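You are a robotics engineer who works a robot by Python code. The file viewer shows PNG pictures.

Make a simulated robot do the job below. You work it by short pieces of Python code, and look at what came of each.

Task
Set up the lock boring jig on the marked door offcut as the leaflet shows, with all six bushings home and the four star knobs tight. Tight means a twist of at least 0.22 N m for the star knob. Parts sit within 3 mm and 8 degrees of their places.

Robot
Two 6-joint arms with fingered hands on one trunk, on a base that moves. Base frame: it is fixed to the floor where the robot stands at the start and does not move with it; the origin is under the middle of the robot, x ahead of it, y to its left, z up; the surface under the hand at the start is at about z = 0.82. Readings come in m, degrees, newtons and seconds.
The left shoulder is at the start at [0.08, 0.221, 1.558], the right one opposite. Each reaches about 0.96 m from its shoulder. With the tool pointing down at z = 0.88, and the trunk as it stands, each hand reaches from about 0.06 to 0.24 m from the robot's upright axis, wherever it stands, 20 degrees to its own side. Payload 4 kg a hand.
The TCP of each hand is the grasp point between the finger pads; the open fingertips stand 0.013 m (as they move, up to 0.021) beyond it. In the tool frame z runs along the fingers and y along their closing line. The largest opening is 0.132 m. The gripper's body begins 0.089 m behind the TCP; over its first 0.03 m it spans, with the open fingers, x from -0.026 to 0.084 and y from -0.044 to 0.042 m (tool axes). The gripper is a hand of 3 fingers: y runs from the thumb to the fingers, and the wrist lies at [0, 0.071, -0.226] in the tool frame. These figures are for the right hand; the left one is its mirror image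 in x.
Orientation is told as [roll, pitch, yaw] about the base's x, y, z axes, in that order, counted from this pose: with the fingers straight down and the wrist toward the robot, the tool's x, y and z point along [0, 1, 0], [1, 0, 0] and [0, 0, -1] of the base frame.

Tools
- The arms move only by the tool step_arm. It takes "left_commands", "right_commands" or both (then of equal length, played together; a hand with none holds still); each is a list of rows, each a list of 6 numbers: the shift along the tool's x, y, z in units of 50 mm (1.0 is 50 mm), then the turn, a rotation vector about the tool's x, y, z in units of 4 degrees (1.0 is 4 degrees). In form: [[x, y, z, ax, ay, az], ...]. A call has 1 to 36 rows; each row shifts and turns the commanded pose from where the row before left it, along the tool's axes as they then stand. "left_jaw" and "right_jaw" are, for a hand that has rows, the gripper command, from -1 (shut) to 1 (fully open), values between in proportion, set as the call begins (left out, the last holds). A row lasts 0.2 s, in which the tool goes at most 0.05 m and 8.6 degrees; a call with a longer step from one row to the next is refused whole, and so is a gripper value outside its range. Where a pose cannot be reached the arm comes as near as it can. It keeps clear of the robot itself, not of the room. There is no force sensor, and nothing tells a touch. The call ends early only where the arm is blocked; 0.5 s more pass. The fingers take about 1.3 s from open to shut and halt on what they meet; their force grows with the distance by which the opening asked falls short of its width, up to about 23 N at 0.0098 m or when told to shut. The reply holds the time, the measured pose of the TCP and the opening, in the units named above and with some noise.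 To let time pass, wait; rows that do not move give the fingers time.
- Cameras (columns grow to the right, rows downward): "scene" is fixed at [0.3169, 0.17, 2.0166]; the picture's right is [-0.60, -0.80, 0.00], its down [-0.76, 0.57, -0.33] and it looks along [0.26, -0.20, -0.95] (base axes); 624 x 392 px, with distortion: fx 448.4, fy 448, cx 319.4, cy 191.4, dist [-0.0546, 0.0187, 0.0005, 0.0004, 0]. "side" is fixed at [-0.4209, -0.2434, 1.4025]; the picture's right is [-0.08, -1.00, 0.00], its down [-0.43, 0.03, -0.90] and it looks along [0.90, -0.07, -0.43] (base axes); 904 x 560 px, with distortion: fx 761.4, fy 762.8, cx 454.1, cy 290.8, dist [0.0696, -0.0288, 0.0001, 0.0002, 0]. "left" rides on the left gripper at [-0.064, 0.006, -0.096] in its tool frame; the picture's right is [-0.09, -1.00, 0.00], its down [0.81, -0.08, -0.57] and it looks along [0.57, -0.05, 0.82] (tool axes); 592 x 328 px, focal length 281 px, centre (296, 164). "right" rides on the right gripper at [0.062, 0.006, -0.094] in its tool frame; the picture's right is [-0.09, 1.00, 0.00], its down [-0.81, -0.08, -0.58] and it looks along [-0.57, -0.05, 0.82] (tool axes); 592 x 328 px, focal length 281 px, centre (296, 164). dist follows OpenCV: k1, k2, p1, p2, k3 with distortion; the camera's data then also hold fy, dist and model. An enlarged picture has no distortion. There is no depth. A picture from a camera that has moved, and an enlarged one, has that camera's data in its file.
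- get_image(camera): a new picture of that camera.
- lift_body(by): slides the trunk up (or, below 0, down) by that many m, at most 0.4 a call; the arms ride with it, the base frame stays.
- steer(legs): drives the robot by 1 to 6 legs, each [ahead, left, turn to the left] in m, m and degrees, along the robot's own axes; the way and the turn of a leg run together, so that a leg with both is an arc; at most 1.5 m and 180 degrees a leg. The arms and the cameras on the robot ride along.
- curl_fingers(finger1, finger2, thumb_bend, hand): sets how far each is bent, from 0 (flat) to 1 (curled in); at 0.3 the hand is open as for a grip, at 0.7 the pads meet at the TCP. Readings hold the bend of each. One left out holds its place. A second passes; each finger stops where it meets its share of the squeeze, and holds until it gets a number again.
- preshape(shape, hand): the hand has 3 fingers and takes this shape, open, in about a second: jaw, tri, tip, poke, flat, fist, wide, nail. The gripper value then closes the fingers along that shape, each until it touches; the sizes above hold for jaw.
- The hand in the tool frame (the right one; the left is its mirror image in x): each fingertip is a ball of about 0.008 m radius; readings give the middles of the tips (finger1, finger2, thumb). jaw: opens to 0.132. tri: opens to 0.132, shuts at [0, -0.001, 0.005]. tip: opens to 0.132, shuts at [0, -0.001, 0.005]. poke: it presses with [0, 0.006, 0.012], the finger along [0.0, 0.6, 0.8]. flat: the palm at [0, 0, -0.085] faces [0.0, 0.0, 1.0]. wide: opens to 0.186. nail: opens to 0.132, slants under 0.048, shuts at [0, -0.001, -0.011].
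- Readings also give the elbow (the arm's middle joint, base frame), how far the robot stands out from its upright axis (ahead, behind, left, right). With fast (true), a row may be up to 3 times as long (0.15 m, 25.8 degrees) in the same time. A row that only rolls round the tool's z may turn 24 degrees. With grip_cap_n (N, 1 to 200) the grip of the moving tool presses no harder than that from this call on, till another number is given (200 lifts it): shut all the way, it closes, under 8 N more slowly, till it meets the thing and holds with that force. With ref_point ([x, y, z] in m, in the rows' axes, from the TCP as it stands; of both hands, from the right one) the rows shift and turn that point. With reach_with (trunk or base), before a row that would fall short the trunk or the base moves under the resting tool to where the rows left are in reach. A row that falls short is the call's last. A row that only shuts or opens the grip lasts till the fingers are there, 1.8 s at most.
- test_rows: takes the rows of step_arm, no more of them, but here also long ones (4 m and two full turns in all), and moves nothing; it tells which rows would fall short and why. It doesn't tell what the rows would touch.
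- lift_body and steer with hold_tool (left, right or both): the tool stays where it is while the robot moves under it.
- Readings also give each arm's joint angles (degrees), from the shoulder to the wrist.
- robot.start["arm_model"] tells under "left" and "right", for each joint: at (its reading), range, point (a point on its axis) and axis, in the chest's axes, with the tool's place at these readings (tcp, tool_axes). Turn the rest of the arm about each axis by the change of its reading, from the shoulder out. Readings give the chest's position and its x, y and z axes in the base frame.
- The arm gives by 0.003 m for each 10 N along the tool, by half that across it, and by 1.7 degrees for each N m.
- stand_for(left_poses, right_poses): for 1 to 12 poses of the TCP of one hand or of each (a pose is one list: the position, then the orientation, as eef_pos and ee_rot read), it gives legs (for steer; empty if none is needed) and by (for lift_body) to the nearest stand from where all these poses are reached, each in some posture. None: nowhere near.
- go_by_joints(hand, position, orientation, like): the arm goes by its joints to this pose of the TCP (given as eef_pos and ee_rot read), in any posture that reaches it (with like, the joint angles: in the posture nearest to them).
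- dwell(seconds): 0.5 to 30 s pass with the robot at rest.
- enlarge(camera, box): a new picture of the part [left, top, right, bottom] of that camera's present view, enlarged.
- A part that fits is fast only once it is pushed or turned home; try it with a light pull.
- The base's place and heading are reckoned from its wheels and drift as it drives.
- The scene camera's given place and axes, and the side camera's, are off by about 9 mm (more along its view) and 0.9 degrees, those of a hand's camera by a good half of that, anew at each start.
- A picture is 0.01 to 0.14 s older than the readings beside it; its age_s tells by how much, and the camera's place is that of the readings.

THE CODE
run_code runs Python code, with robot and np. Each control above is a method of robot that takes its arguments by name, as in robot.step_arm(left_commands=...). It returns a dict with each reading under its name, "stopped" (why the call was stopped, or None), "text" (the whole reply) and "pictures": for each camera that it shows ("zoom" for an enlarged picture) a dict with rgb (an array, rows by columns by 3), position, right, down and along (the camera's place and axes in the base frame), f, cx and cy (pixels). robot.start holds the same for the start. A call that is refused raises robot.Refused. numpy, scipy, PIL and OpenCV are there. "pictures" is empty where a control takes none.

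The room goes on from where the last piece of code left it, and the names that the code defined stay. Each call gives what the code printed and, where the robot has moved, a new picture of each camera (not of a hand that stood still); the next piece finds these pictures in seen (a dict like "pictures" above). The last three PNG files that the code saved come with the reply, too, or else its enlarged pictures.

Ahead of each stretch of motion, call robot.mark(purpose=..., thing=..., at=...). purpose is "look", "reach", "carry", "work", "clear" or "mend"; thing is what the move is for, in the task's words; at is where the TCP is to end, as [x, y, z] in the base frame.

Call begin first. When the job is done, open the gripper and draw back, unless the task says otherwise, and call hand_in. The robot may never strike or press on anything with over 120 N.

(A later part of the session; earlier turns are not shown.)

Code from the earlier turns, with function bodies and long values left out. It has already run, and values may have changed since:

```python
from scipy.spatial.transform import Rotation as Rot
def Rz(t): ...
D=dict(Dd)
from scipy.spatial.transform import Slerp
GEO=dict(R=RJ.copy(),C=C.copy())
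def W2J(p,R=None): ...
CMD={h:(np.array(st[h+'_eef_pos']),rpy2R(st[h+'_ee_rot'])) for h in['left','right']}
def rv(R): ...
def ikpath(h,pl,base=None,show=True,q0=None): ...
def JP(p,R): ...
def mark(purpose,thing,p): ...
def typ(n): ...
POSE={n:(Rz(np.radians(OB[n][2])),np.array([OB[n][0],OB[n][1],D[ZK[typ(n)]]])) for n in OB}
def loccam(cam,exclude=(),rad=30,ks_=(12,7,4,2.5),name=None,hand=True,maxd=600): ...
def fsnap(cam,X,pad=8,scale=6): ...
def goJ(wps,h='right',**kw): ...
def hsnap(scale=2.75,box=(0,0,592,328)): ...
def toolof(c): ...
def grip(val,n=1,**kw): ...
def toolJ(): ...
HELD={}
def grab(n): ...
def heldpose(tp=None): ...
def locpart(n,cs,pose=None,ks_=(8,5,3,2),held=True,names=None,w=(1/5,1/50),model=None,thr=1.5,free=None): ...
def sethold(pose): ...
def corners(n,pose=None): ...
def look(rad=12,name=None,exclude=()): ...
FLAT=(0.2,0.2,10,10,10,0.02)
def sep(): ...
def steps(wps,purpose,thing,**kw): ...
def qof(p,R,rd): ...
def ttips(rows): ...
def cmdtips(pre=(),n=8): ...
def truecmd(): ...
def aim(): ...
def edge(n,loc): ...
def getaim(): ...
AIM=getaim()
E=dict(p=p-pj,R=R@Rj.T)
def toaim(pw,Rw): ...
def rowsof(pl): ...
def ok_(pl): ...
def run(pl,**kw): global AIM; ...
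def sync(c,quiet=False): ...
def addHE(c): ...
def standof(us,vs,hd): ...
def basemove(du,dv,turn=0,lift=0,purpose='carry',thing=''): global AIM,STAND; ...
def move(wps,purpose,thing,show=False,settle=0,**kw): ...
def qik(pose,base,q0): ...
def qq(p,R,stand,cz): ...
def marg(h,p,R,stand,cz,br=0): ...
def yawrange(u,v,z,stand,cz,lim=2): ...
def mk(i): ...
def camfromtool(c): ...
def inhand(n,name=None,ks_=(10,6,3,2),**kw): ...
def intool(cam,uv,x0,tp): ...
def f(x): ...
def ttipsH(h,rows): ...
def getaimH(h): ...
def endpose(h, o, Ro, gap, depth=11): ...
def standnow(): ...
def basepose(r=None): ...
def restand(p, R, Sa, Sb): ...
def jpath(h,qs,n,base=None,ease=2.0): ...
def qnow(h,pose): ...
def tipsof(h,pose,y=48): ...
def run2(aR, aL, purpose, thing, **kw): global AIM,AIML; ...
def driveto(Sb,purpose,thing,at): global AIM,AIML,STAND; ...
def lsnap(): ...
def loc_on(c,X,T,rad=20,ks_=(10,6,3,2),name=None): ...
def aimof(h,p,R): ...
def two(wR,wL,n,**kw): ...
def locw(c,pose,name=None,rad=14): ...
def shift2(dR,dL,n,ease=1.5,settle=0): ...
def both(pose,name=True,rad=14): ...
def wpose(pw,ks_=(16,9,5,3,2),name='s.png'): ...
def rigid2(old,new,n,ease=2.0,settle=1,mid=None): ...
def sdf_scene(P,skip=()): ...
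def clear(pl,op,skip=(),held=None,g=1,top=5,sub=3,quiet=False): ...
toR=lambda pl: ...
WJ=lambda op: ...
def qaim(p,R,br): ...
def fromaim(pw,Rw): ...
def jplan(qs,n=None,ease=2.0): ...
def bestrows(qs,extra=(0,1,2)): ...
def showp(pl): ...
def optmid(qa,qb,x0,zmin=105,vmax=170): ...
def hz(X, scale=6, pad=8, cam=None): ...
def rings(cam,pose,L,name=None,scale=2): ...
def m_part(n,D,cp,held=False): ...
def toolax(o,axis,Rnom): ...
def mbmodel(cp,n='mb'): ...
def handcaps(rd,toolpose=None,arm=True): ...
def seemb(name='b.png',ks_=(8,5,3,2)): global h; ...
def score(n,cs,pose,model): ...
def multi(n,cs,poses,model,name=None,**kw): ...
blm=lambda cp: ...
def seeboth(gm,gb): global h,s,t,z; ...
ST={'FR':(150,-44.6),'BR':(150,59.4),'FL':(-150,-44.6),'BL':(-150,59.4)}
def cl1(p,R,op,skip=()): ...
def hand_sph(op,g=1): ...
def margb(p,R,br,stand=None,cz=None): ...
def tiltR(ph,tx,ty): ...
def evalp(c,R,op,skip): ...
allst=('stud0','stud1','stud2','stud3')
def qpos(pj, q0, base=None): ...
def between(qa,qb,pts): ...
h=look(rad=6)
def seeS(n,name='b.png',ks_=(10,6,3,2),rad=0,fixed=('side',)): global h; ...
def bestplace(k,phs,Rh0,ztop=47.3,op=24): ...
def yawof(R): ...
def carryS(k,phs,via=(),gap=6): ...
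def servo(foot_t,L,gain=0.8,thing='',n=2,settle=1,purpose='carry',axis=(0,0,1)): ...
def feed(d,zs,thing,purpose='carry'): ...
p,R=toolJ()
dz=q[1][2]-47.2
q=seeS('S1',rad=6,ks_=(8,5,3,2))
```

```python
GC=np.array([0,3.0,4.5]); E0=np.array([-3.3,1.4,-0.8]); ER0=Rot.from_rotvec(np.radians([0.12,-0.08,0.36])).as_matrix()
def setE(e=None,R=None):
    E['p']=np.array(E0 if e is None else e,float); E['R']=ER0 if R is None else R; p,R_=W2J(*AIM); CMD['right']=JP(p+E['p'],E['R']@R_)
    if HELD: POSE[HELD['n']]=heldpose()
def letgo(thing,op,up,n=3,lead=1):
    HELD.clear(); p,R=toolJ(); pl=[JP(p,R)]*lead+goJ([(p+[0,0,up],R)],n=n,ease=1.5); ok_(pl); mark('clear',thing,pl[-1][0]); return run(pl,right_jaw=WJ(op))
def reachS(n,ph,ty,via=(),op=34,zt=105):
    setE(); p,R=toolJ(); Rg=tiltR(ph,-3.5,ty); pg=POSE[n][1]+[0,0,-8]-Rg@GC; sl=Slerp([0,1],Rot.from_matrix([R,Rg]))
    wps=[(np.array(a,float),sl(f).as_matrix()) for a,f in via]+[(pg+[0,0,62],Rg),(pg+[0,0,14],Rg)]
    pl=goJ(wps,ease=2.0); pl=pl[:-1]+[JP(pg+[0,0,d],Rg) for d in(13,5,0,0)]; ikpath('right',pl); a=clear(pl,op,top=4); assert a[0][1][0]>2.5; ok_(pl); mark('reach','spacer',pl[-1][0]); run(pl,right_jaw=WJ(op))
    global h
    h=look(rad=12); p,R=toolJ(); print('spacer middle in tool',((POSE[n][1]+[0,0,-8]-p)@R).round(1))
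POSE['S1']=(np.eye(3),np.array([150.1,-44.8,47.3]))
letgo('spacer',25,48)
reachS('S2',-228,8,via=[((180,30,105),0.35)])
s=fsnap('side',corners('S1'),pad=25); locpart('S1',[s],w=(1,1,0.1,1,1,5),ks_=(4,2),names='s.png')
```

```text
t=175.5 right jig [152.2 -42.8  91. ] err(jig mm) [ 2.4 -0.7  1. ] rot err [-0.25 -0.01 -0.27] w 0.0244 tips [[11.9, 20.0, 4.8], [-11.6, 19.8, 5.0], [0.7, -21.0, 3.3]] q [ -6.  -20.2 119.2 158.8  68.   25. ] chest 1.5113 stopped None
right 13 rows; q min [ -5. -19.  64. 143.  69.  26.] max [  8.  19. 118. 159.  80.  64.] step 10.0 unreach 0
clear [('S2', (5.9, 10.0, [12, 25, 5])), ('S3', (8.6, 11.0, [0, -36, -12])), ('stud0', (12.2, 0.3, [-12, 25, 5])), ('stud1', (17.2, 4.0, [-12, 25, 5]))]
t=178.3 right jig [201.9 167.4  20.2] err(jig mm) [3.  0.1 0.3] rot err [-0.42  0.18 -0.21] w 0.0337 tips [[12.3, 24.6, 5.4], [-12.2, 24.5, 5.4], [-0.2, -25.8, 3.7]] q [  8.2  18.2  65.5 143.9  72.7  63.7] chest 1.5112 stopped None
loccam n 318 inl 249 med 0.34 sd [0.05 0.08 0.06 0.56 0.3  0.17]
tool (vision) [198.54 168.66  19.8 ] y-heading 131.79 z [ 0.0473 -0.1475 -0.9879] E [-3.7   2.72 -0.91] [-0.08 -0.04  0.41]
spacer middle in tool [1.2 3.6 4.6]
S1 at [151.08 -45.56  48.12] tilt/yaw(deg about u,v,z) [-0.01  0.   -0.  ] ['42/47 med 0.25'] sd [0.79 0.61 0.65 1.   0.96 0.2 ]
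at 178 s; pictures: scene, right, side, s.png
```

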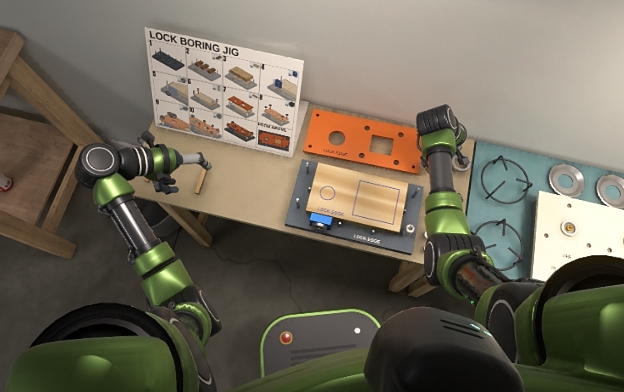

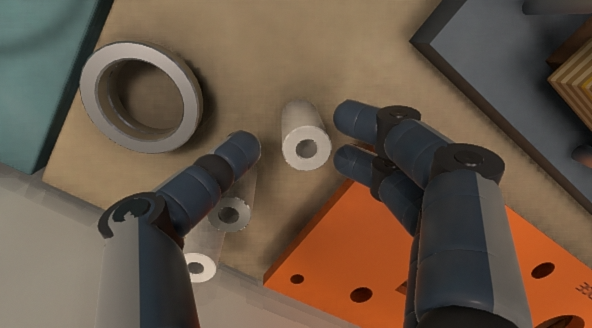

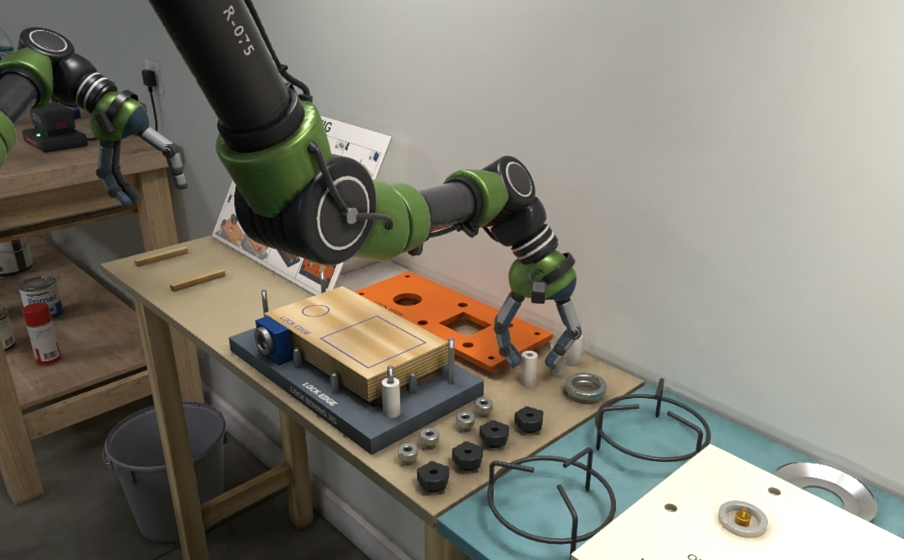

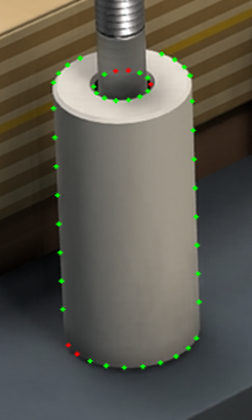

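```python
def takeS(n):
    grip(WJ(2),1,grip_cap_n=10); print('sep',sep()); assert 26<sep()<34
    q=seeS(n,name=None); POSE[n]=q; grab(n); print(HELD['t'].round(1),HELD['R'][:,2].round(3))
def carryS(k,phs,via=(),gap=5):
    setE(); n=HELD['n']; p,R=toolJ(); Rp=bestplace(k,phs,Rz(-np.radians(yawof(R)))@R); u,v=ST[k]
    end=toolax((u,v,69.6+gap+47),(0,0,1),Rp); d=end[0]-p; d[2]=0; d/=np.linalg.norm(d); sl=Slerp([0,1],Rot.from_matrix([R,Rp]))
    wps=[(p+[0,0,45],R),(np.r_[(p+d*25)[:2],end[0][2]+4],sl(0.25).as_matrix())]+[(np.array(a,float),sl(f).as_matrix()) for a,f in via]+[(end[0]-d*8+[0,0,14],Rp)]
    pl=goJ(wps,ease=2.0)+[JP(end[0]-d*2+[0,0,6],Rp),JP(end[0]+[0,0,1],Rp),JP(*end)]
    a=clear(pl[2:],16,held=n,top=4); assert a[0][1][0]>3; ikpath('right',pl); ok_(pl); mark('carry','spacer',pl[-1][0]); run(pl); POSE[n]=heldpose()
    q=seeS(n,rad=12,ks_=(14,8,4,2),fixed=('side','scene')); sethold(q); print('stud',ST[k]); return q
takeS('S2'); q=carryS('BR',range(-196,-166,2))
```

```text
t=179.7 right jig [201.9 167.4  20.1] err(jig mm) [ 3.4 -1.2  0.3] rot err [-0.01  0.06 -0.36] w 0.0147 tips [[11.7, 15.8, 5.3], [-11.9, 13.7, 4.7], [0.7, -14.9, 2.3]] q [  8.2  18.2  65.5 143.9  72.7  63.7] chest 1.5112 stopped None
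sep 29.65
loccam n 263 inl 81 med 0.52 sd [0.11 0.15 0.13 0.93 0.44 0.23]
tool (vision) [202.13 169.77  19.36] y-heading 132.05 z [ 0.0413 -0.1548 -0.9871] E [-0.11  3.82 -1.35] [-0.51  0.35  0.67]
S2 at [197.54 166.15  24.64] tilt/yaw(deg about u,v,z) [-1.58 -1.76 -0.  ] ['4/37 med 0.22', '36/42 med 0.26'] sd [0.06 0.08 0.07 2.14 2.19 0.2 ]
bottom [198.99 164.86 -22.32]
[ 0.3  6.2 -4.8] [ 0.101  0.078 -0.992]
place BR (-186, 2, (2.0, 'w'))
clear [('stud1', (8.6, 10.0, 'held')), ('w', (30.9, 10.0, 'held')), ('S3', (48.9, 0.0, 'held')), ('o', (56.4, 0.0, 'held'))]
right 13 rows; q min [  1.  -3.  67. 144.  74.  20.] max [  8.  18. 109. 162.  83.  63.] step 9.0 unreach 0
t=182.7 right jig [153.5  65.  115.7] err(jig mm) [ 2.8 -0.1 -0.6] rot err [-0.33 -0.02 -0.71] w 0.0148 tips [[11.7, 15.8, 5.3], [-11.9, 13.7, 4.7], [0.7, -14.9, 2.3]] q [  1.9  -3.  108.4 161.8  74.6  21.1] chest 1.5113 stopped None
loccam n 666 inl 511 med 0.19 sd [0.05 0.09 0.04 0.3  0.21 0.1 ]
tool (vision) [150.65  65.89 115.57] y-heading 173.91 z [ 0.092  -0.0899 -0.9917] E [-3.43  2.14 -1.51] [ 0.01 -0.03  0.12]
S2 at [150.38  61.39 121.33] tilt/yaw(deg about u,v,z) [ 0.95 -2.94 41.66] ['14/40 med 0.28', '7/32 med 1.14', '0'] sd [0.08 0.05 0.09 1.89 1.72 0.2 ]
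bottom [152.31  62.94  74.4 ]
in hand [ 0.75  4.95 -5.33] [-157.9   69.2   -0.9]
stud (150, 59.4)
at 183 s; pictures: scene, right, side, b.png
```

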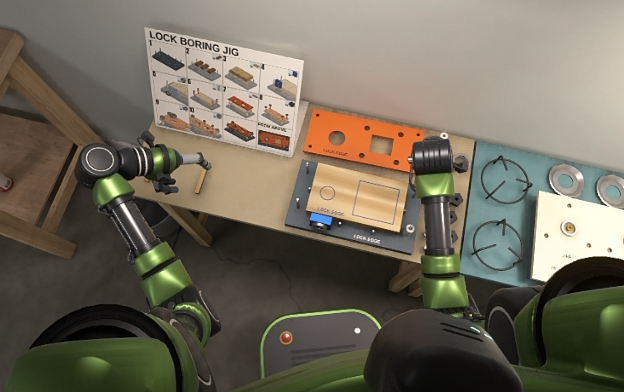

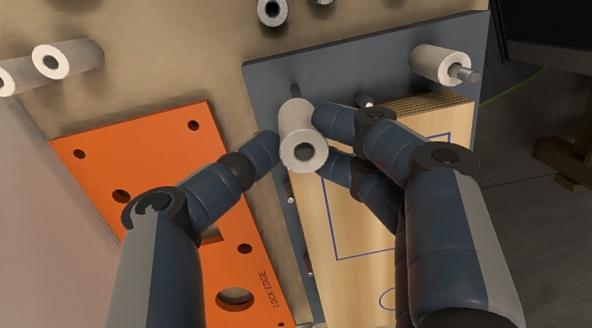

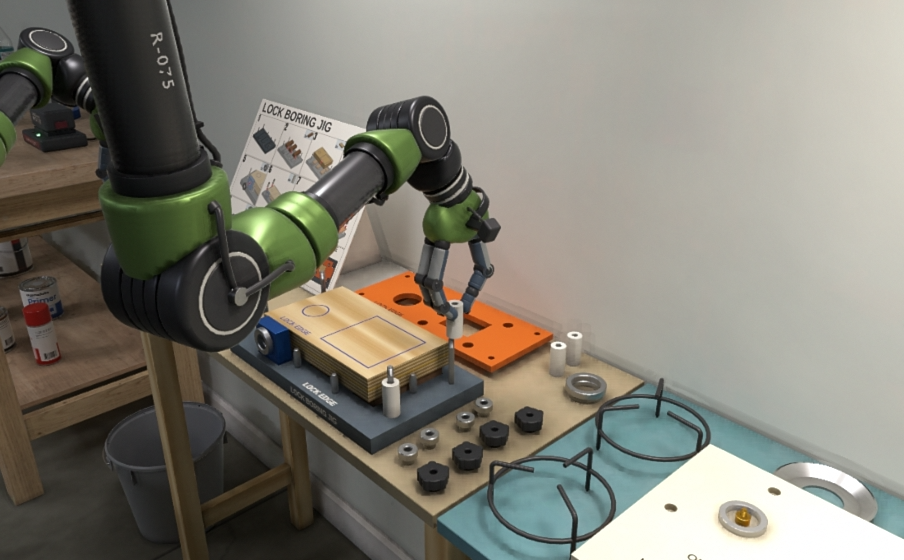

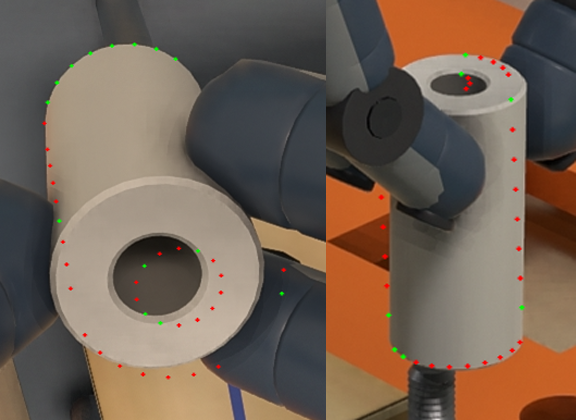

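```python
vis=toolJ(); dG=np.array([3.4,-0.9,0.2]); GEO['C']=GEO['C']+GEO['R']@dG/1000; E0=E0+dG; E['p']=E['p']+dG; CMD['right']=JP(*vis); print(E0,E['p'])
def cands(pose,ds=((0,0),(1.8,0),(-1.8,0),(0,1.8),(0,-1.8))): return [(pose[0],pose[1]+[a,b,0]) for a,b in ds]
def seeS(n,name='b.png',ks_=(10,6,3,2),rad=8,fixed=('side',),extra=(),again=True,model=None):
    global h,CS
    if again: h=look(rad=rad,exclude=(n,))
    CS=[hz(corners(n),scale=4,pad=8,cam=h)]+[fsnap(c,corners(n),pad=15,scale=6) for c in fixed]
    model=model or (lambda cp:m_part(n,D,cp,True))
    q=multi(n,CS,cands(POSE[n])+list(extra),model,name,ks_=ks_,w=(0.2,0.2,0.2,0.02,0.02,5)); L={'S':47,'b':20,'lb':20,'k':22}.get(typ(n),0); print('bottom',(q[1]-L*q[0][:,2]).round(2)); return q
p,R=toolJ(); nom=(R@Rot.from_rotvec(np.radians([-172.9,29.8,-9])).as_matrix(),p+R@[1,3.3,-4.2])
q=seeS('S2',again=False,extra=cands(nom)); sethold(q)
```

```text
[ 0.1  0.5 -0.6] [-0.0315  1.2351 -1.3117]
[np.float64(0.99), np.float64(0.97), np.float64(0.97), np.float64(0.97), np.float64(0.97), np.float64(0.97), np.float64(0.97), np.float64(0.43), np.float64(0.34), np.float64(0.28)]
S2 at [152.06  63.34 121.05] tilt/yaw(deg about u,v,z) [-0.67  0.04 13.6 ] ['39/40 med 0.20', '37/38 med 0.38'] sd [0.04 0.03 0.06 0.96 1.09 0.2 ]
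bottom [152.1   62.79  74.05]
in hand [ 2.2   2.82 -5.07] [-172.5   29.6   -7.5]
at 183 s; pictures: b.png
```

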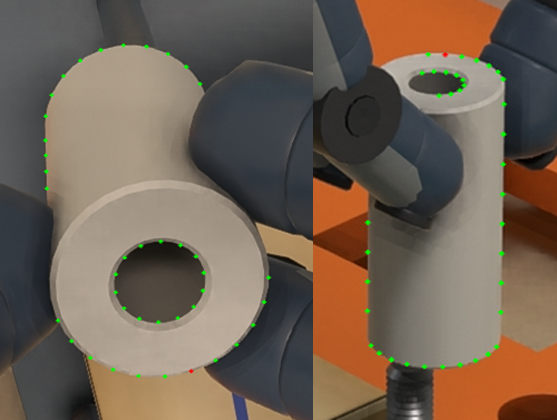

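```python
p,R=toolJ(); pe,Re=toolax((*ST['BR'],47.5),(0,0,1),R); print(cl1(pe,Re,16,allst+('S2',)),cl1(pe,Re,25,allst+('S2',)),qaim(pe,Re,1),qaim(pe+[0,0,72],Re,1))
servo((*ST['BR'],71.8),47,0.8,'spacer')
q=seeS('S2',ks_=(6,3,2)); sethold(q)
```

```text
(-0.0, 'w') (-0.2, 'w') [  1.1438  -4.5861  97.7397 159.667   62.4544  26.2224] [  1.1438  -4.0478 109.2112 161.2852  73.7791  21.9039]
t=183.4 right jig [148.5  62.5 113.5] err(jig mm) [-0.5 -0.2  0.1] rot err [-0.06  0.09 -0.29] w 0.0148 tips [[11.7, 15.8, 5.3], [-11.9, 13.7, 4.7], [0.7, -14.9, 2.3]] q [  1.3  -4.  109.  161.3  73.6  22.1] chest 1.5113 stopped None
loccam n 626 inl 503 med 0.26 sd [0.06 0.09 0.04 0.3  0.22 0.11]
tool (vision) [148.4   61.68 113.51] y-heading 173.94 z [ 0.0887 -0.0764 -0.9931] E [-0.63  0.22 -1.16] [0.12 0.12 0.13]
[np.float64(0.96), np.float64(0.94), np.float64(0.75), np.float64(0.72), np.float64(0.58)]
S2 at [149.87  59.04 119.01] tilt/yaw(deg about u,v,z) [ 0.13  0.16 13.61] ['38/40 med 0.16', '38/39 med 0.28'] sd [0.04 0.03 0.06 0.91 1.01 0.2 ]
bottom [149.72  59.13  72.02]
in hand [ 2.24  2.83 -5.14] [-172.5   29.6   -7.6]
at 183 s; pictures: scene, right, side, b.png
```

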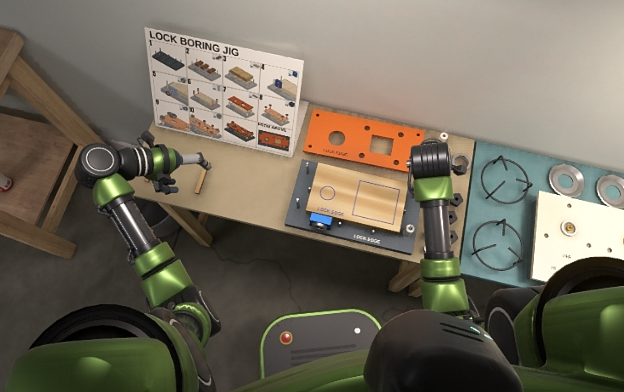

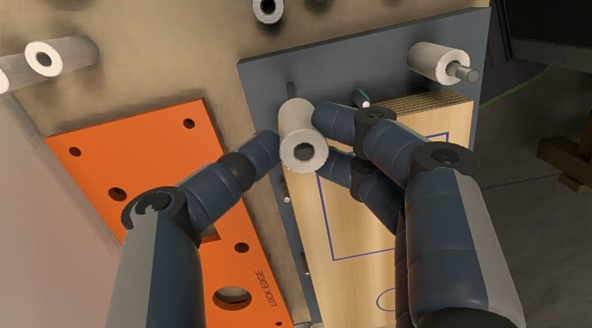

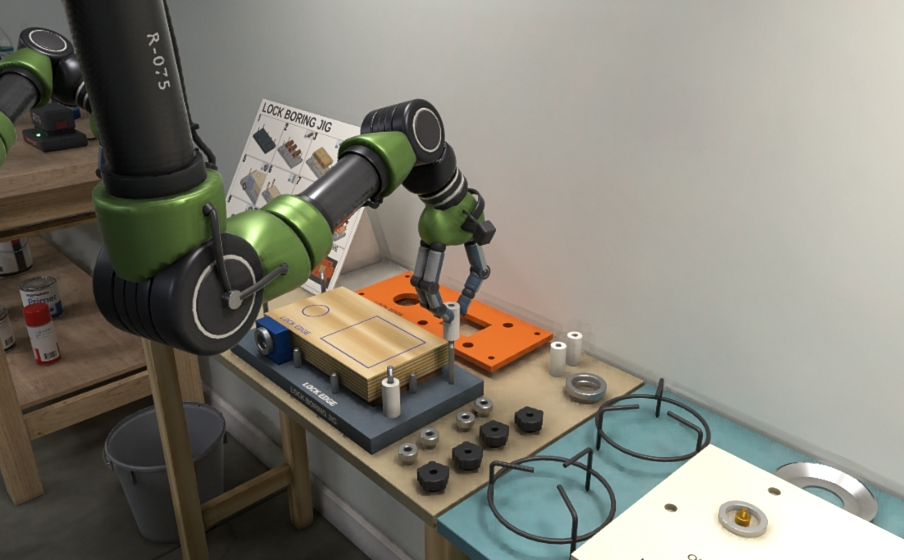

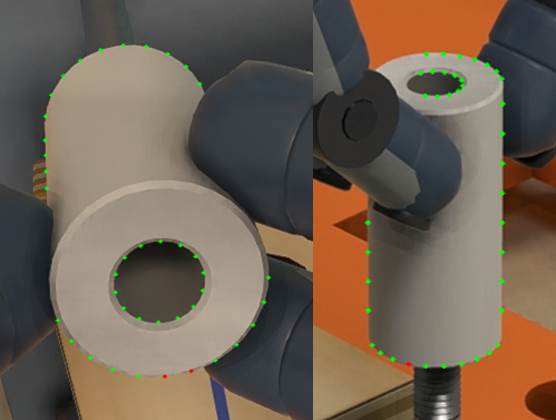

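```python
def seatS(k,dyaw=0,zend=47.5,d=None):
    n=HELD['n']; Ro_,o=heldpose(); foot=o-47*Ro_[:,2]; d=0.8*(np.array(ST[k])-foot[:2]) if d is None else d; z0=foot[2]
    feed(d,(0.8,z0-69.8,z0-67.5,z0-63.5),'spacer'); q=seeS(n,name=None,ks_=(8,5,3,2)); foot=q[1]-47*q[0][:,2]
    assert foot[2]<65.2 and np.hypot(*(foot[:2]-ST[k]))<1.3 and q[0][2,2]>0.998,'not entered'
    sethold(q); p,R=toolJ(); Rr=Rz(np.radians(dyaw)); c=np.r_[q[1][:2],p[2]]; pe=Rr@(p-c)+c; pe[:2]+=0.7*(np.array(ST[k])-q[1][:2]); pe[2]-=q[1][2]-zend
    clear(goJ([(pe,Rr@R)]),16,skip=allst+(n,),top=2); move([(pe,Rr@R)],'carry','spacer',n=6)
    q=seeS(n,ks_=(8,5,3,2)); return q
q=seatS('BR',3,49)
```

```text
t=184.8 right jig [150.5  62.2 106.2] err(jig mm) [1.9 0.3 1.2] rot err [-0.17 -0.06 -0.3 ] w 0.0129 tips [[12.8, 14.3, 5.3], [-12.2, 12.8, 5.0], [0.0, -16.3, 4.1]] q [  1.5  -4.2 107.9 161.2  72.3  22.3] chest 1.5113 stopped None
loccam n 605 inl 485 med 0.23 sd [0.05 0.08 0.04 0.28 0.22 0.1 ]
tool (vision) [149.63  61.84 105.56] y-heading 173.91 z [ 0.0888 -0.0768 -0.9931] E [ 0.38  0.17 -0.59] [0.1  0.11 0.09]
[np.float64(0.96), np.float64(0.96), np.float64(0.94), np.float64(0.74), np.float64(0.39)]
S2 at [151.43  60.58 110.61] tilt/yaw(deg about u,v,z) [-2.4   1.36 13.57] ['39/41 med 0.19', '36/37 med 0.34'] sd [0.04 0.02 0.06 1.03 1.08 0.2 ]
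bottom [150.56  58.5   63.66]
in hand [ 2.4   1.4  -4.76] [-174.9   30.3   -9.3]
clear [('w', (1.5, 3.0, [-12, 23, -4])), ('c1', (22.9, 3.0, [-12, 16, 5]))]
t=186.5 right jig [147.9  62.   43.7] err(jig mm) [-0.6  1.1 -0.3] rot err [-0.16 -0.26 -0.25] w 0.0133 tips [[12.8, 14.3, 5.3], [-12.2, 12.8, 5.0], [0.2, -15.2, 3.7]] q [  1.4  -5.   98.3 161.3  61.4  22.9] chest 1.5113 stopped None
loccam n 401 inl 286 med 0.25 sd [0.05 0.04 0.05 0.2  0.35 0.11]
tool (vision) [148.09  61.38  43.21] y-heading 176.99 z [ 0.0955 -0.0697 -0.993 ] E [-0.1   0.63 -1.33] [ 0.23 -0.04  0.19]
[np.float64(0.92), np.float64(0.92), np.float64(0.9), np.float64(0.83), np.float64(0.62)]
S2 at [149.74  59.69  48.42] tilt/yaw(deg about u,v,z) [-1.39 -0.01 16.65] ['26/31 med 0.12', '30/30 med 0.24'] sd [0.05 0.03 0.06 1.06 1.19 0.2 ]
bottom [149.91  58.57   1.44]
at 186 s; pictures: scene, right, side, b.png
```

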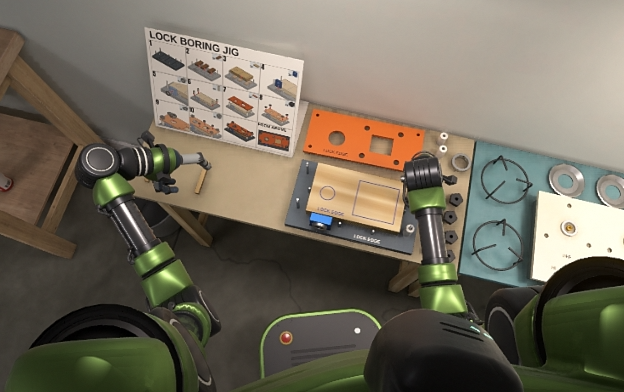

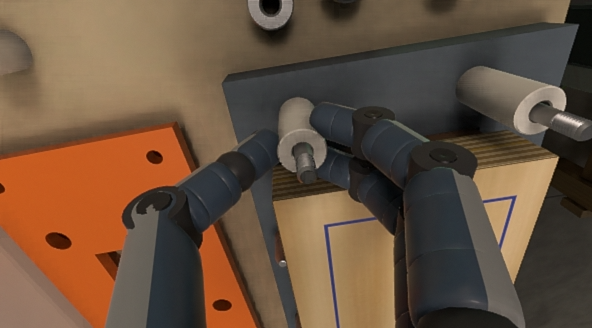

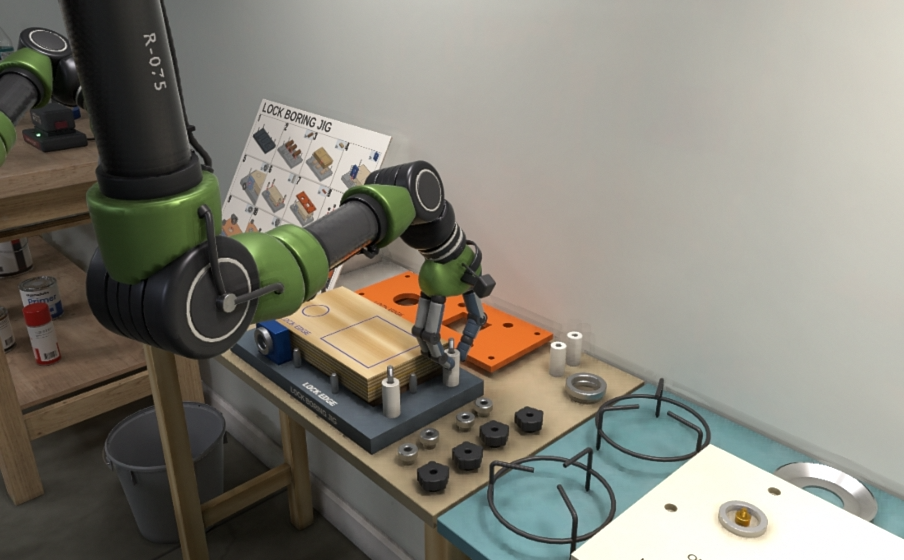

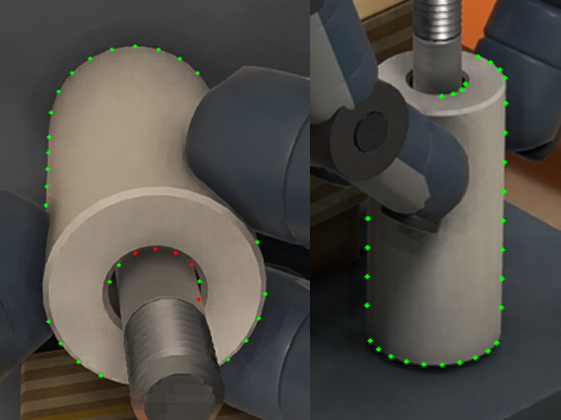

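```python
POSE['S2']=(np.eye(3),np.array([149.9,59.2,47.5])); POSE['S1']=(np.eye(3),np.array([150.3,-45.0,47.5]))
GC=np.array([0,2.6,4.5])
letgo('spacer',24,46)
reachS('S3',-234,0,via=[((172,115,100),0.35)])
```

```text
t=188.4 right jig [149.7  61.4  88.5] err(jig mm) [ 1.6  0.1 -0.7] rot err [-0.09 -0.21 -0.34] w 0.0244 tips [[12.9, 18.9, 5.4], [-12.0, 19.2, 4.5], [0.4, -20.8, 4.2]] q [  1.5  -5.  105.7 162.4  68.4  20.2] chest 1.5113 stopped None
right 14 rows; q min [  2.  -4.  59. 145.  66.  21.] max [ 12.  23. 105. 162.  75.  71.] step 8.0 unreach 0
clear [('S3', (6.4, 10.7, [12, 25, 5])), ('stud1', (12.0, 1.0, [-12, 25, 5])), ('S4', (16.6, 10.3, [0, -26, 4])), ('lb', (20.7, 12.0, [0, -26, 4]))]
t=191.6 right jig [209.8 216.9  19.3] err(jig mm) [ 0.3  0.8 -0.7] rot err [ 0.08  0.06 -0.37] w 0.0343 tips [[12.3, 24.8, 5.5], [-11.8, 25.1, 4.9], [-0.9, -26.1, 4.9]] q [ 11.8  22.7  59.  145.3  66.4  71.5] chest 1.5113 stopped None
loccam n 240 inl 213 med 0.27 sd [0.06 0.09 0.06 0.51 0.43 0.25]
tool (vision) [209.25 218.12  19.09] y-heading 125.89 z [-0.0477 -0.0313 -0.9984] E [-0.15  2.43 -1.49] [ 0.38 -0.18  0.24]
spacer middle in tool [1.7 3.6 3.6]
at 192 s; pictures: scene, right, side, 1487_zoom.png, 1488_zoom.png, 1489_zoom.png
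```

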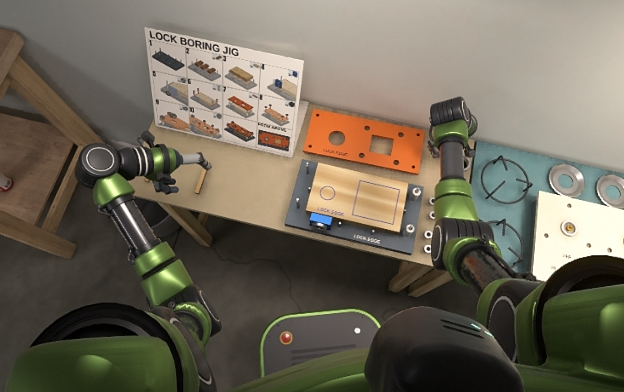

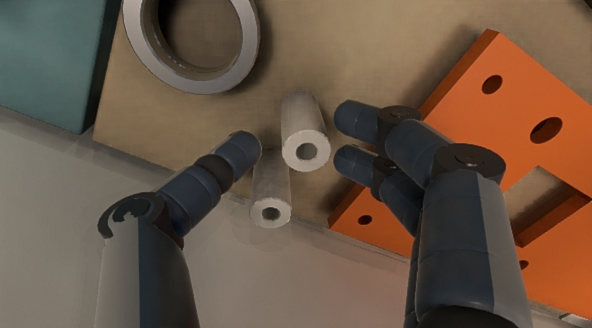

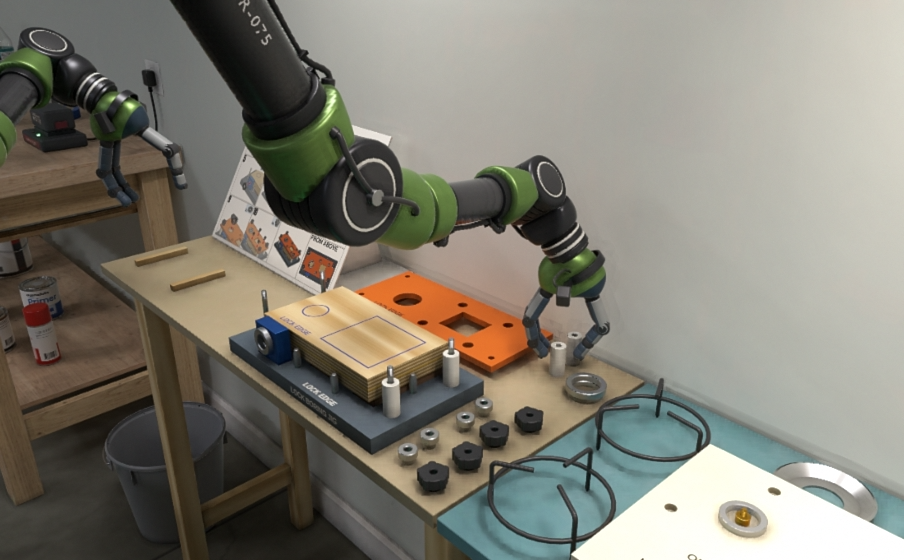

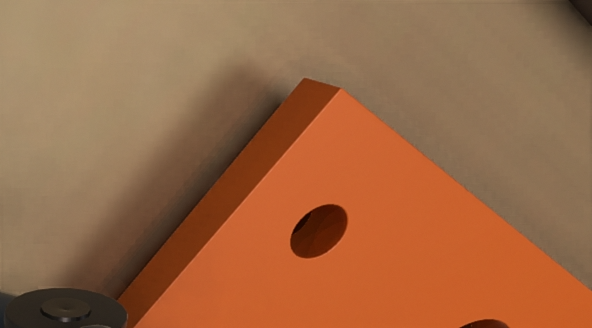

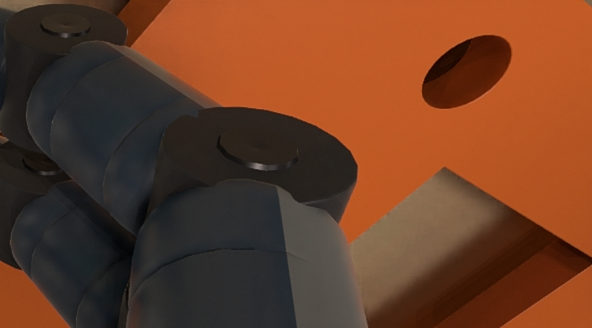

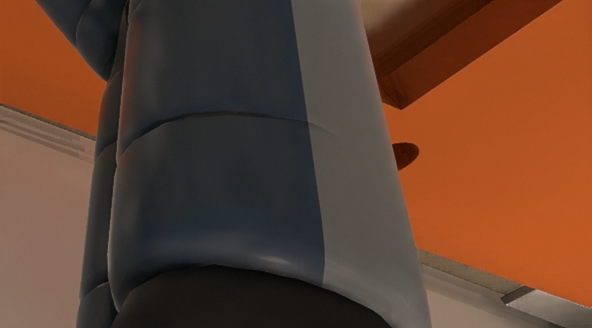

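```python
def takeS(n):
    grip(WJ(2),1,grip_cap_n=10); print('sep',sep()); assert 26<sep()<34
    q=seeS(n,name=None,again=False); POSE[n]=q; grab(n); print(HELD['t'].round(1),HELD['R'][:,2].round(3))
takeS('S3'); q=carryS('FL',range(-214,-186,2))
```

```text
t=193.0 right jig [209.9 216.7  19.1] err(jig mm) [ 0.7 -1.4 -0. ] rot err [-0.18  0.16 -0.26] w 0.0146 tips [[12.2, 13.9, 5.7], [-12.2, 14.0, 5.8], [0.3, -14.9, 3.6]] q [ 11.8  22.7  59.  145.3  66.4  71.5] chest 1.5113 stopped None
sep 28.85
[np.float64(0.76), np.float64(0.71), np.float64(0.71), np.float64(0.54), np.float64(0.51)]
S3 at [207.59 216.2   23.5 ] tilt/yaw(deg about u,v,z) [ 0.94 -0.88  0.01] ['27/40 med 0.56', '38/43 med 0.41'] sd [0.06 0.06 0.07 1.63 1.54 0.2 ]
bottom [208.3  216.97 -23.49]
[ 0.6  2.7 -4.3] [ 0.002  0.079 -0.997]
place FL (-192, 17, (10.3, 'w'))
clear [('stud2', (8.6, 15.0, 'held')), ('w', (31.2, 15.0, 'held')), ('wall', (35.5, 0.0, [0, -50, -43])), ('S4', (40.9, 0.0, 'held'))]
right 18 rows; q min [-40.   8.  61. 146.  68.  53.] max [ 12.  23.  98. 151.  91.  70.] step 9.0 unreach 0
t=197.1 right jig [-150.9  -42.3  116.7] err(jig mm) [-0.9 -0.2 -0.5] rot err [-0.03  0.21 -0.57] w 0.0149 tips [[12.2, 13.9, 5.7], [-12.2, 14.0, 5.8], [0.2, -14.6, 2.5]] q [-40.2  11.3  91.8 146.7  90.1  67.7] chest 1.5106 stopped None
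loccam n 237 inl 164 med 0.34 sd [0.13 0.11 0.1  0.45 0.63 0.25]
tool (vision) [-151.68  -43.87  114.76] y-heading 167.58 z [-0.0191 -0.0652 -0.9977] E [-1.53 -1.21 -2.97] [ 0.82  0.14 -0.08]
[np.float64(0.49), np.float64(0.49), np.float64(0.49), np.float64(0.48), np.float64(0.41)]
S3 at [-152.57  -46.21  118.45] tilt/yaw(deg about u,v,z) [ 0.14 -0.11 41.68] ['29/39 med 0.29', '8/41 med 1.03', '0'] sd [0.12 0.04 0.13 1.37 2.06 0.2 ]
bottom [-152.53  -46.07   71.45]
in hand [-0.39  2.72 -3.51] [-157.2   80.3    3.2]
stud (-150, -44.6)
at 197 s; pictures: scene, right, side, b.png
```

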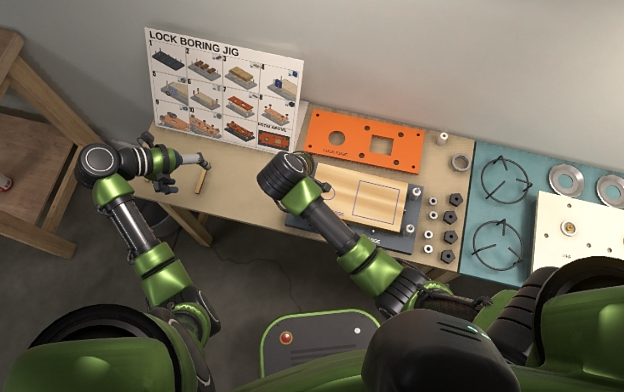

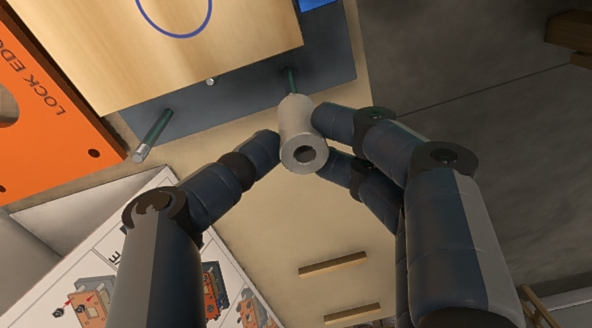

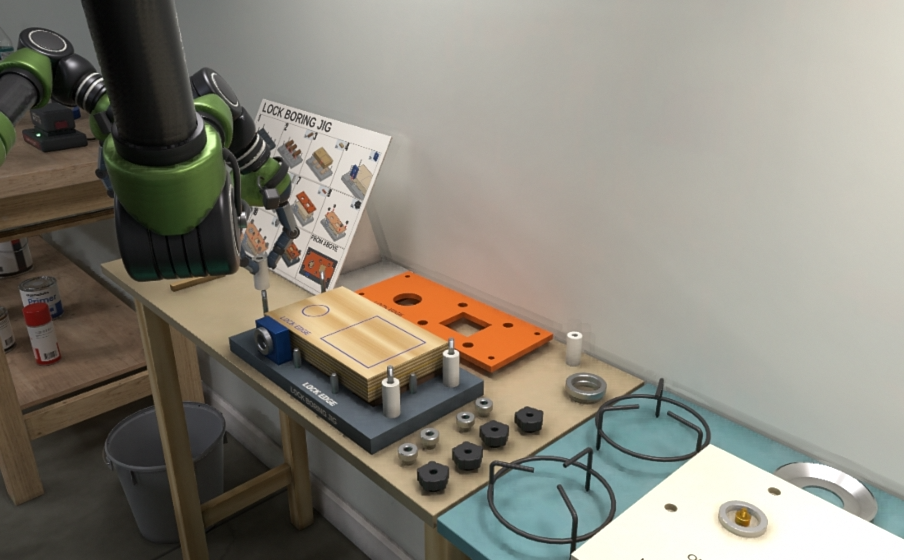

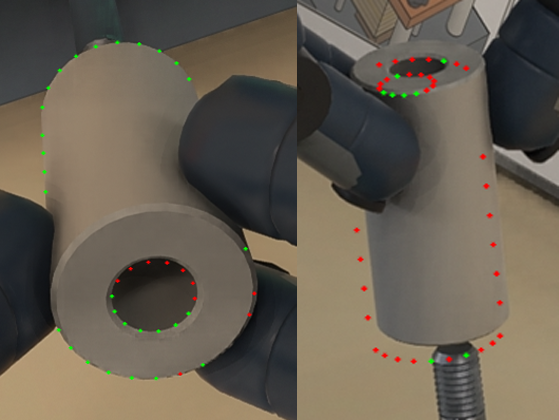

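```python
p1,p2=wpose(POSE['w'],ks_=(6,3,2),name='s.png')
hh=hsnap(); h2=loccam(hh,exclude=('S3','w','bl','mb'),rad=12,name='a.png'); print(toolof(h2)[0],np.degrees(rv(toolof(h2)[1]@W2J(*AIM)[1].T)))
pw_=locpart('w',[h2],p2,ks_=(6,3,2),held=False,w=FLAT)
```

```text
w at [ 0.31  8.38 46.94] tilt/yaw(deg about u,v,z) [ 0.   -0.06 -0.11] ['116/141 med 0.05', '89/89 med 0.11'] sd [0.04 0.03 0.03 0.27 0.19 0.32]
w at [ 0.27  8.46 47.08] tilt/yaw(deg about u,v,z) [-0.13 -0.11 -0.15] ['226/293 med 0.30', '208/210 med 0.33'] sd [0.04 0.03 0.03 0.33 0.33 0.37]
loccam n 175 inl 161 med 0.12 sd [0.15 0.11 0.11 0.48 0.62 0.25]
[-151.172   -42.3908  116.1823] [0.2178 0.1602 0.1275]
w at [ 0.39  8.13 47.8 ] tilt/yaw(deg about u,v,z) [-0.13 -0.11 -0.08] ['47/282 med 0.13'] sd [0.04 0.11 0.16 0.1  0.1  0.65]
at 197 s; pictures: s.png, a.png
```

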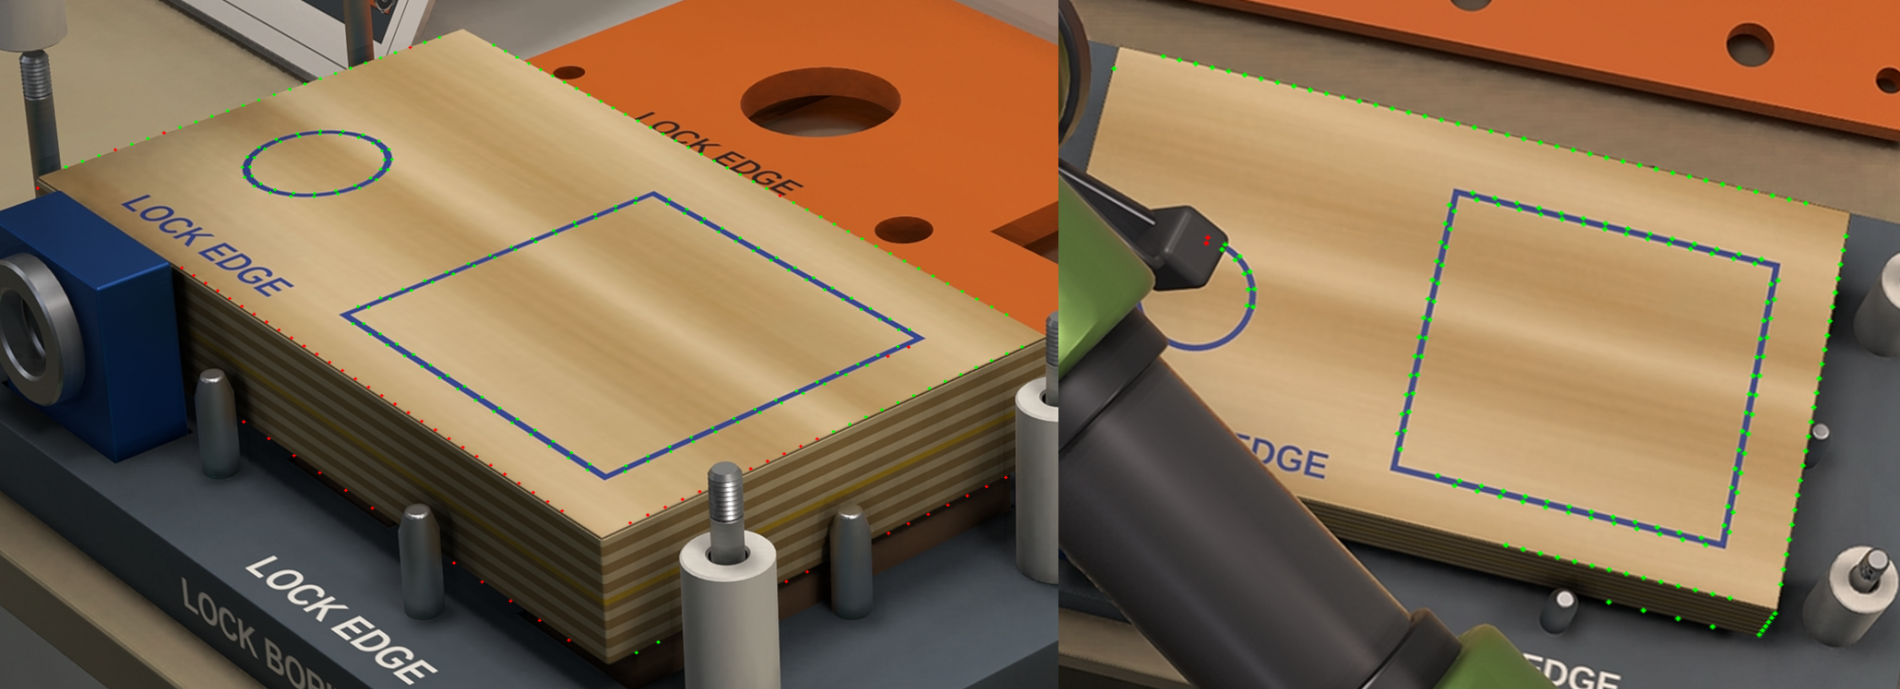

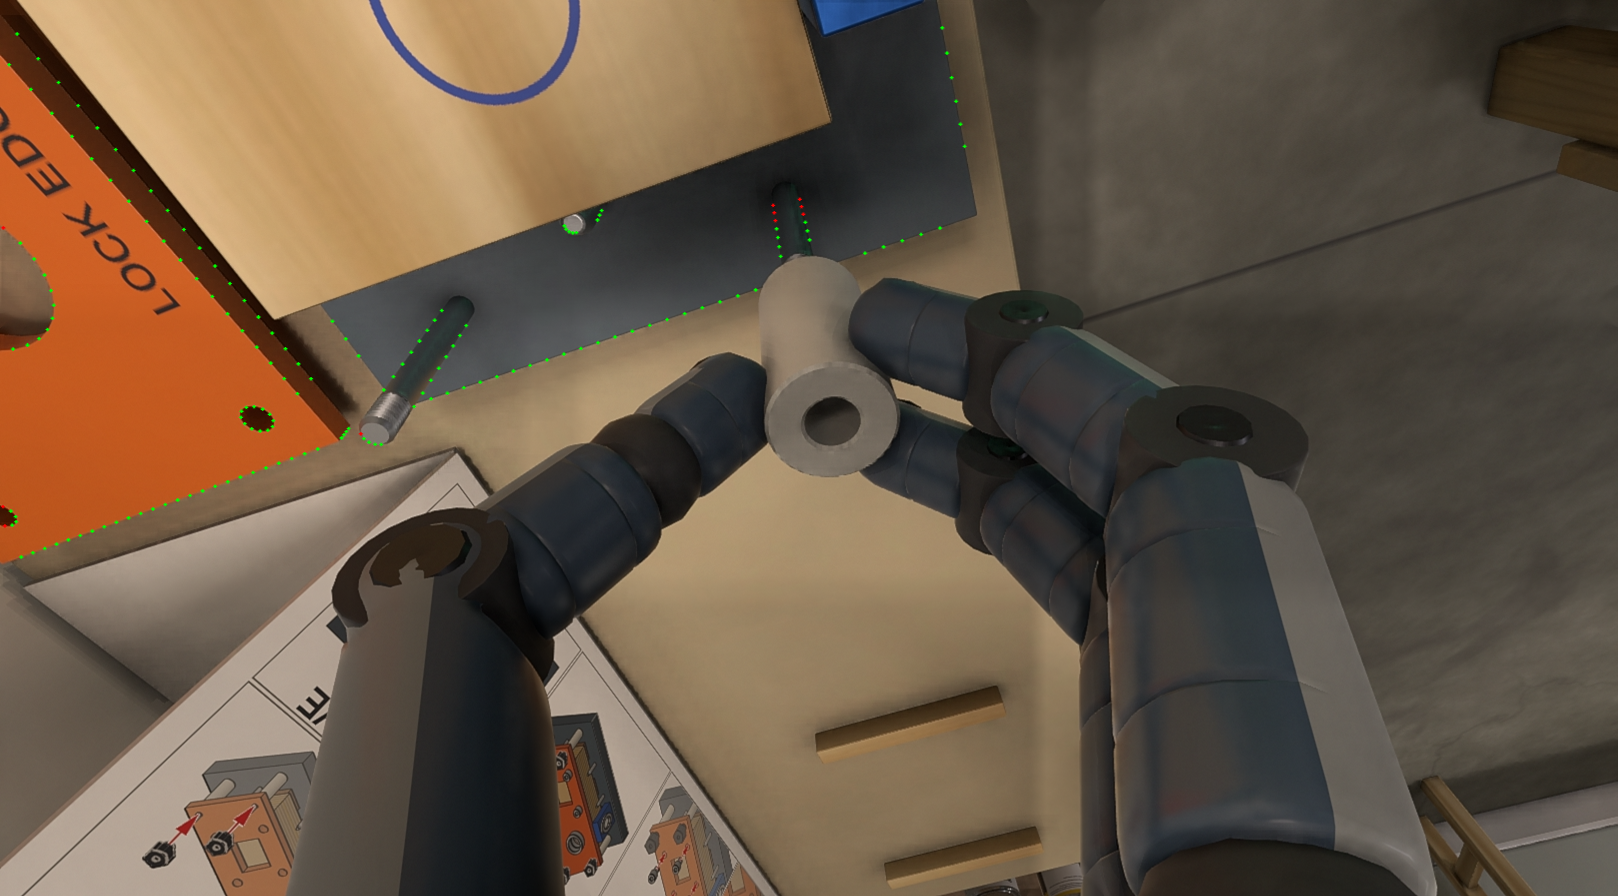

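```python
POSE['w']=(Rz(np.radians(-0.11)),np.array([0.3,8.35,47.2]))
q=seeS('S3',extra=cands((POSE['S3'][0],POSE['S3'][1]+[0,1,2]))); sethold(q)
assert score('S3',CS,q,lambda cp:m_part('S3',D,cp,True))>0.75
servo((*ST['FL'],71.8),47,0.7,'spacer')
q=seeS('S3',ks_=(6,3,2)); sethold(q)
```

```text
loccam n 246 inl 207 med 0.15 sd [0.1  0.07 0.08 0.33 0.46 0.19]
tool (vision) [-151.19  -42.36  116.25] y-heading 167.78 z [-0.0189 -0.0762 -0.9969] E [-1.04  0.3  -1.49] [0.2  0.14 0.13]
[np.float64(0.88), np.float64(0.88), np.float64(0.88), np.float64(0.87), np.float64(0.87), np.float64(0.87), np.float64(0.87), np.float64(0.86), np.float64(0.86), np.float64(0.85)]
S3 at [-150.57  -44.98  121.89] tilt/yaw(deg about u,v,z) [ 0.19  1.03 41.9 ] ['36/40 med 0.24', '35/41 med 0.56'] sd [0.07 0.03 0.08 0.96 1.41 0.2 ]
bottom [-151.4   -45.13   74.9 ]
in hand [ 1.15  2.87 -5.44] [-156.7   80.1    1.8]
t=197.8 right jig [-150.2  -41.1  114.4] err(jig mm) [0.7 1.  1.2] rot err [-0.13 -0.15 -0.36] w 0.0149 tips [[12.2, 13.9, 5.7], [-12.2, 14.0, 5.8], [-0.4, -14.5, 3.5]] q [-40.5  11.7  90.7 145.9  90.5  67.7] chest 1.5106 stopped None
loccam n 248 inl 208 med 0.16 sd [0.1  0.07 0.07 0.31 0.46 0.19]
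tool (vision) [-150.53  -42.21  114.13] y-heading 167.65 z [ 0.0005 -0.0726 -0.9974] E [-0.62  0.21 -0.51] [0.22 0.04 0.08]
[np.float64(0.88), np.float64(0.88), np.float64(0.87), np.float64(0.85), np.float64(0.57)]
S3 at [-149.99  -44.69  119.76] tilt/yaw(deg about u,v,z) [-0.15  0.08 41.85] ['34/39 med 0.34', '37/42 med 0.53'] sd [0.07 0.03 0.08 1.07 1.4  0.2 ]
bottom [-150.    -44.83   72.76]
in hand [ 1.14  2.71 -5.44] [-156.8   80.2    1.5]
at 198 s; pictures: scene, side, b.png
```

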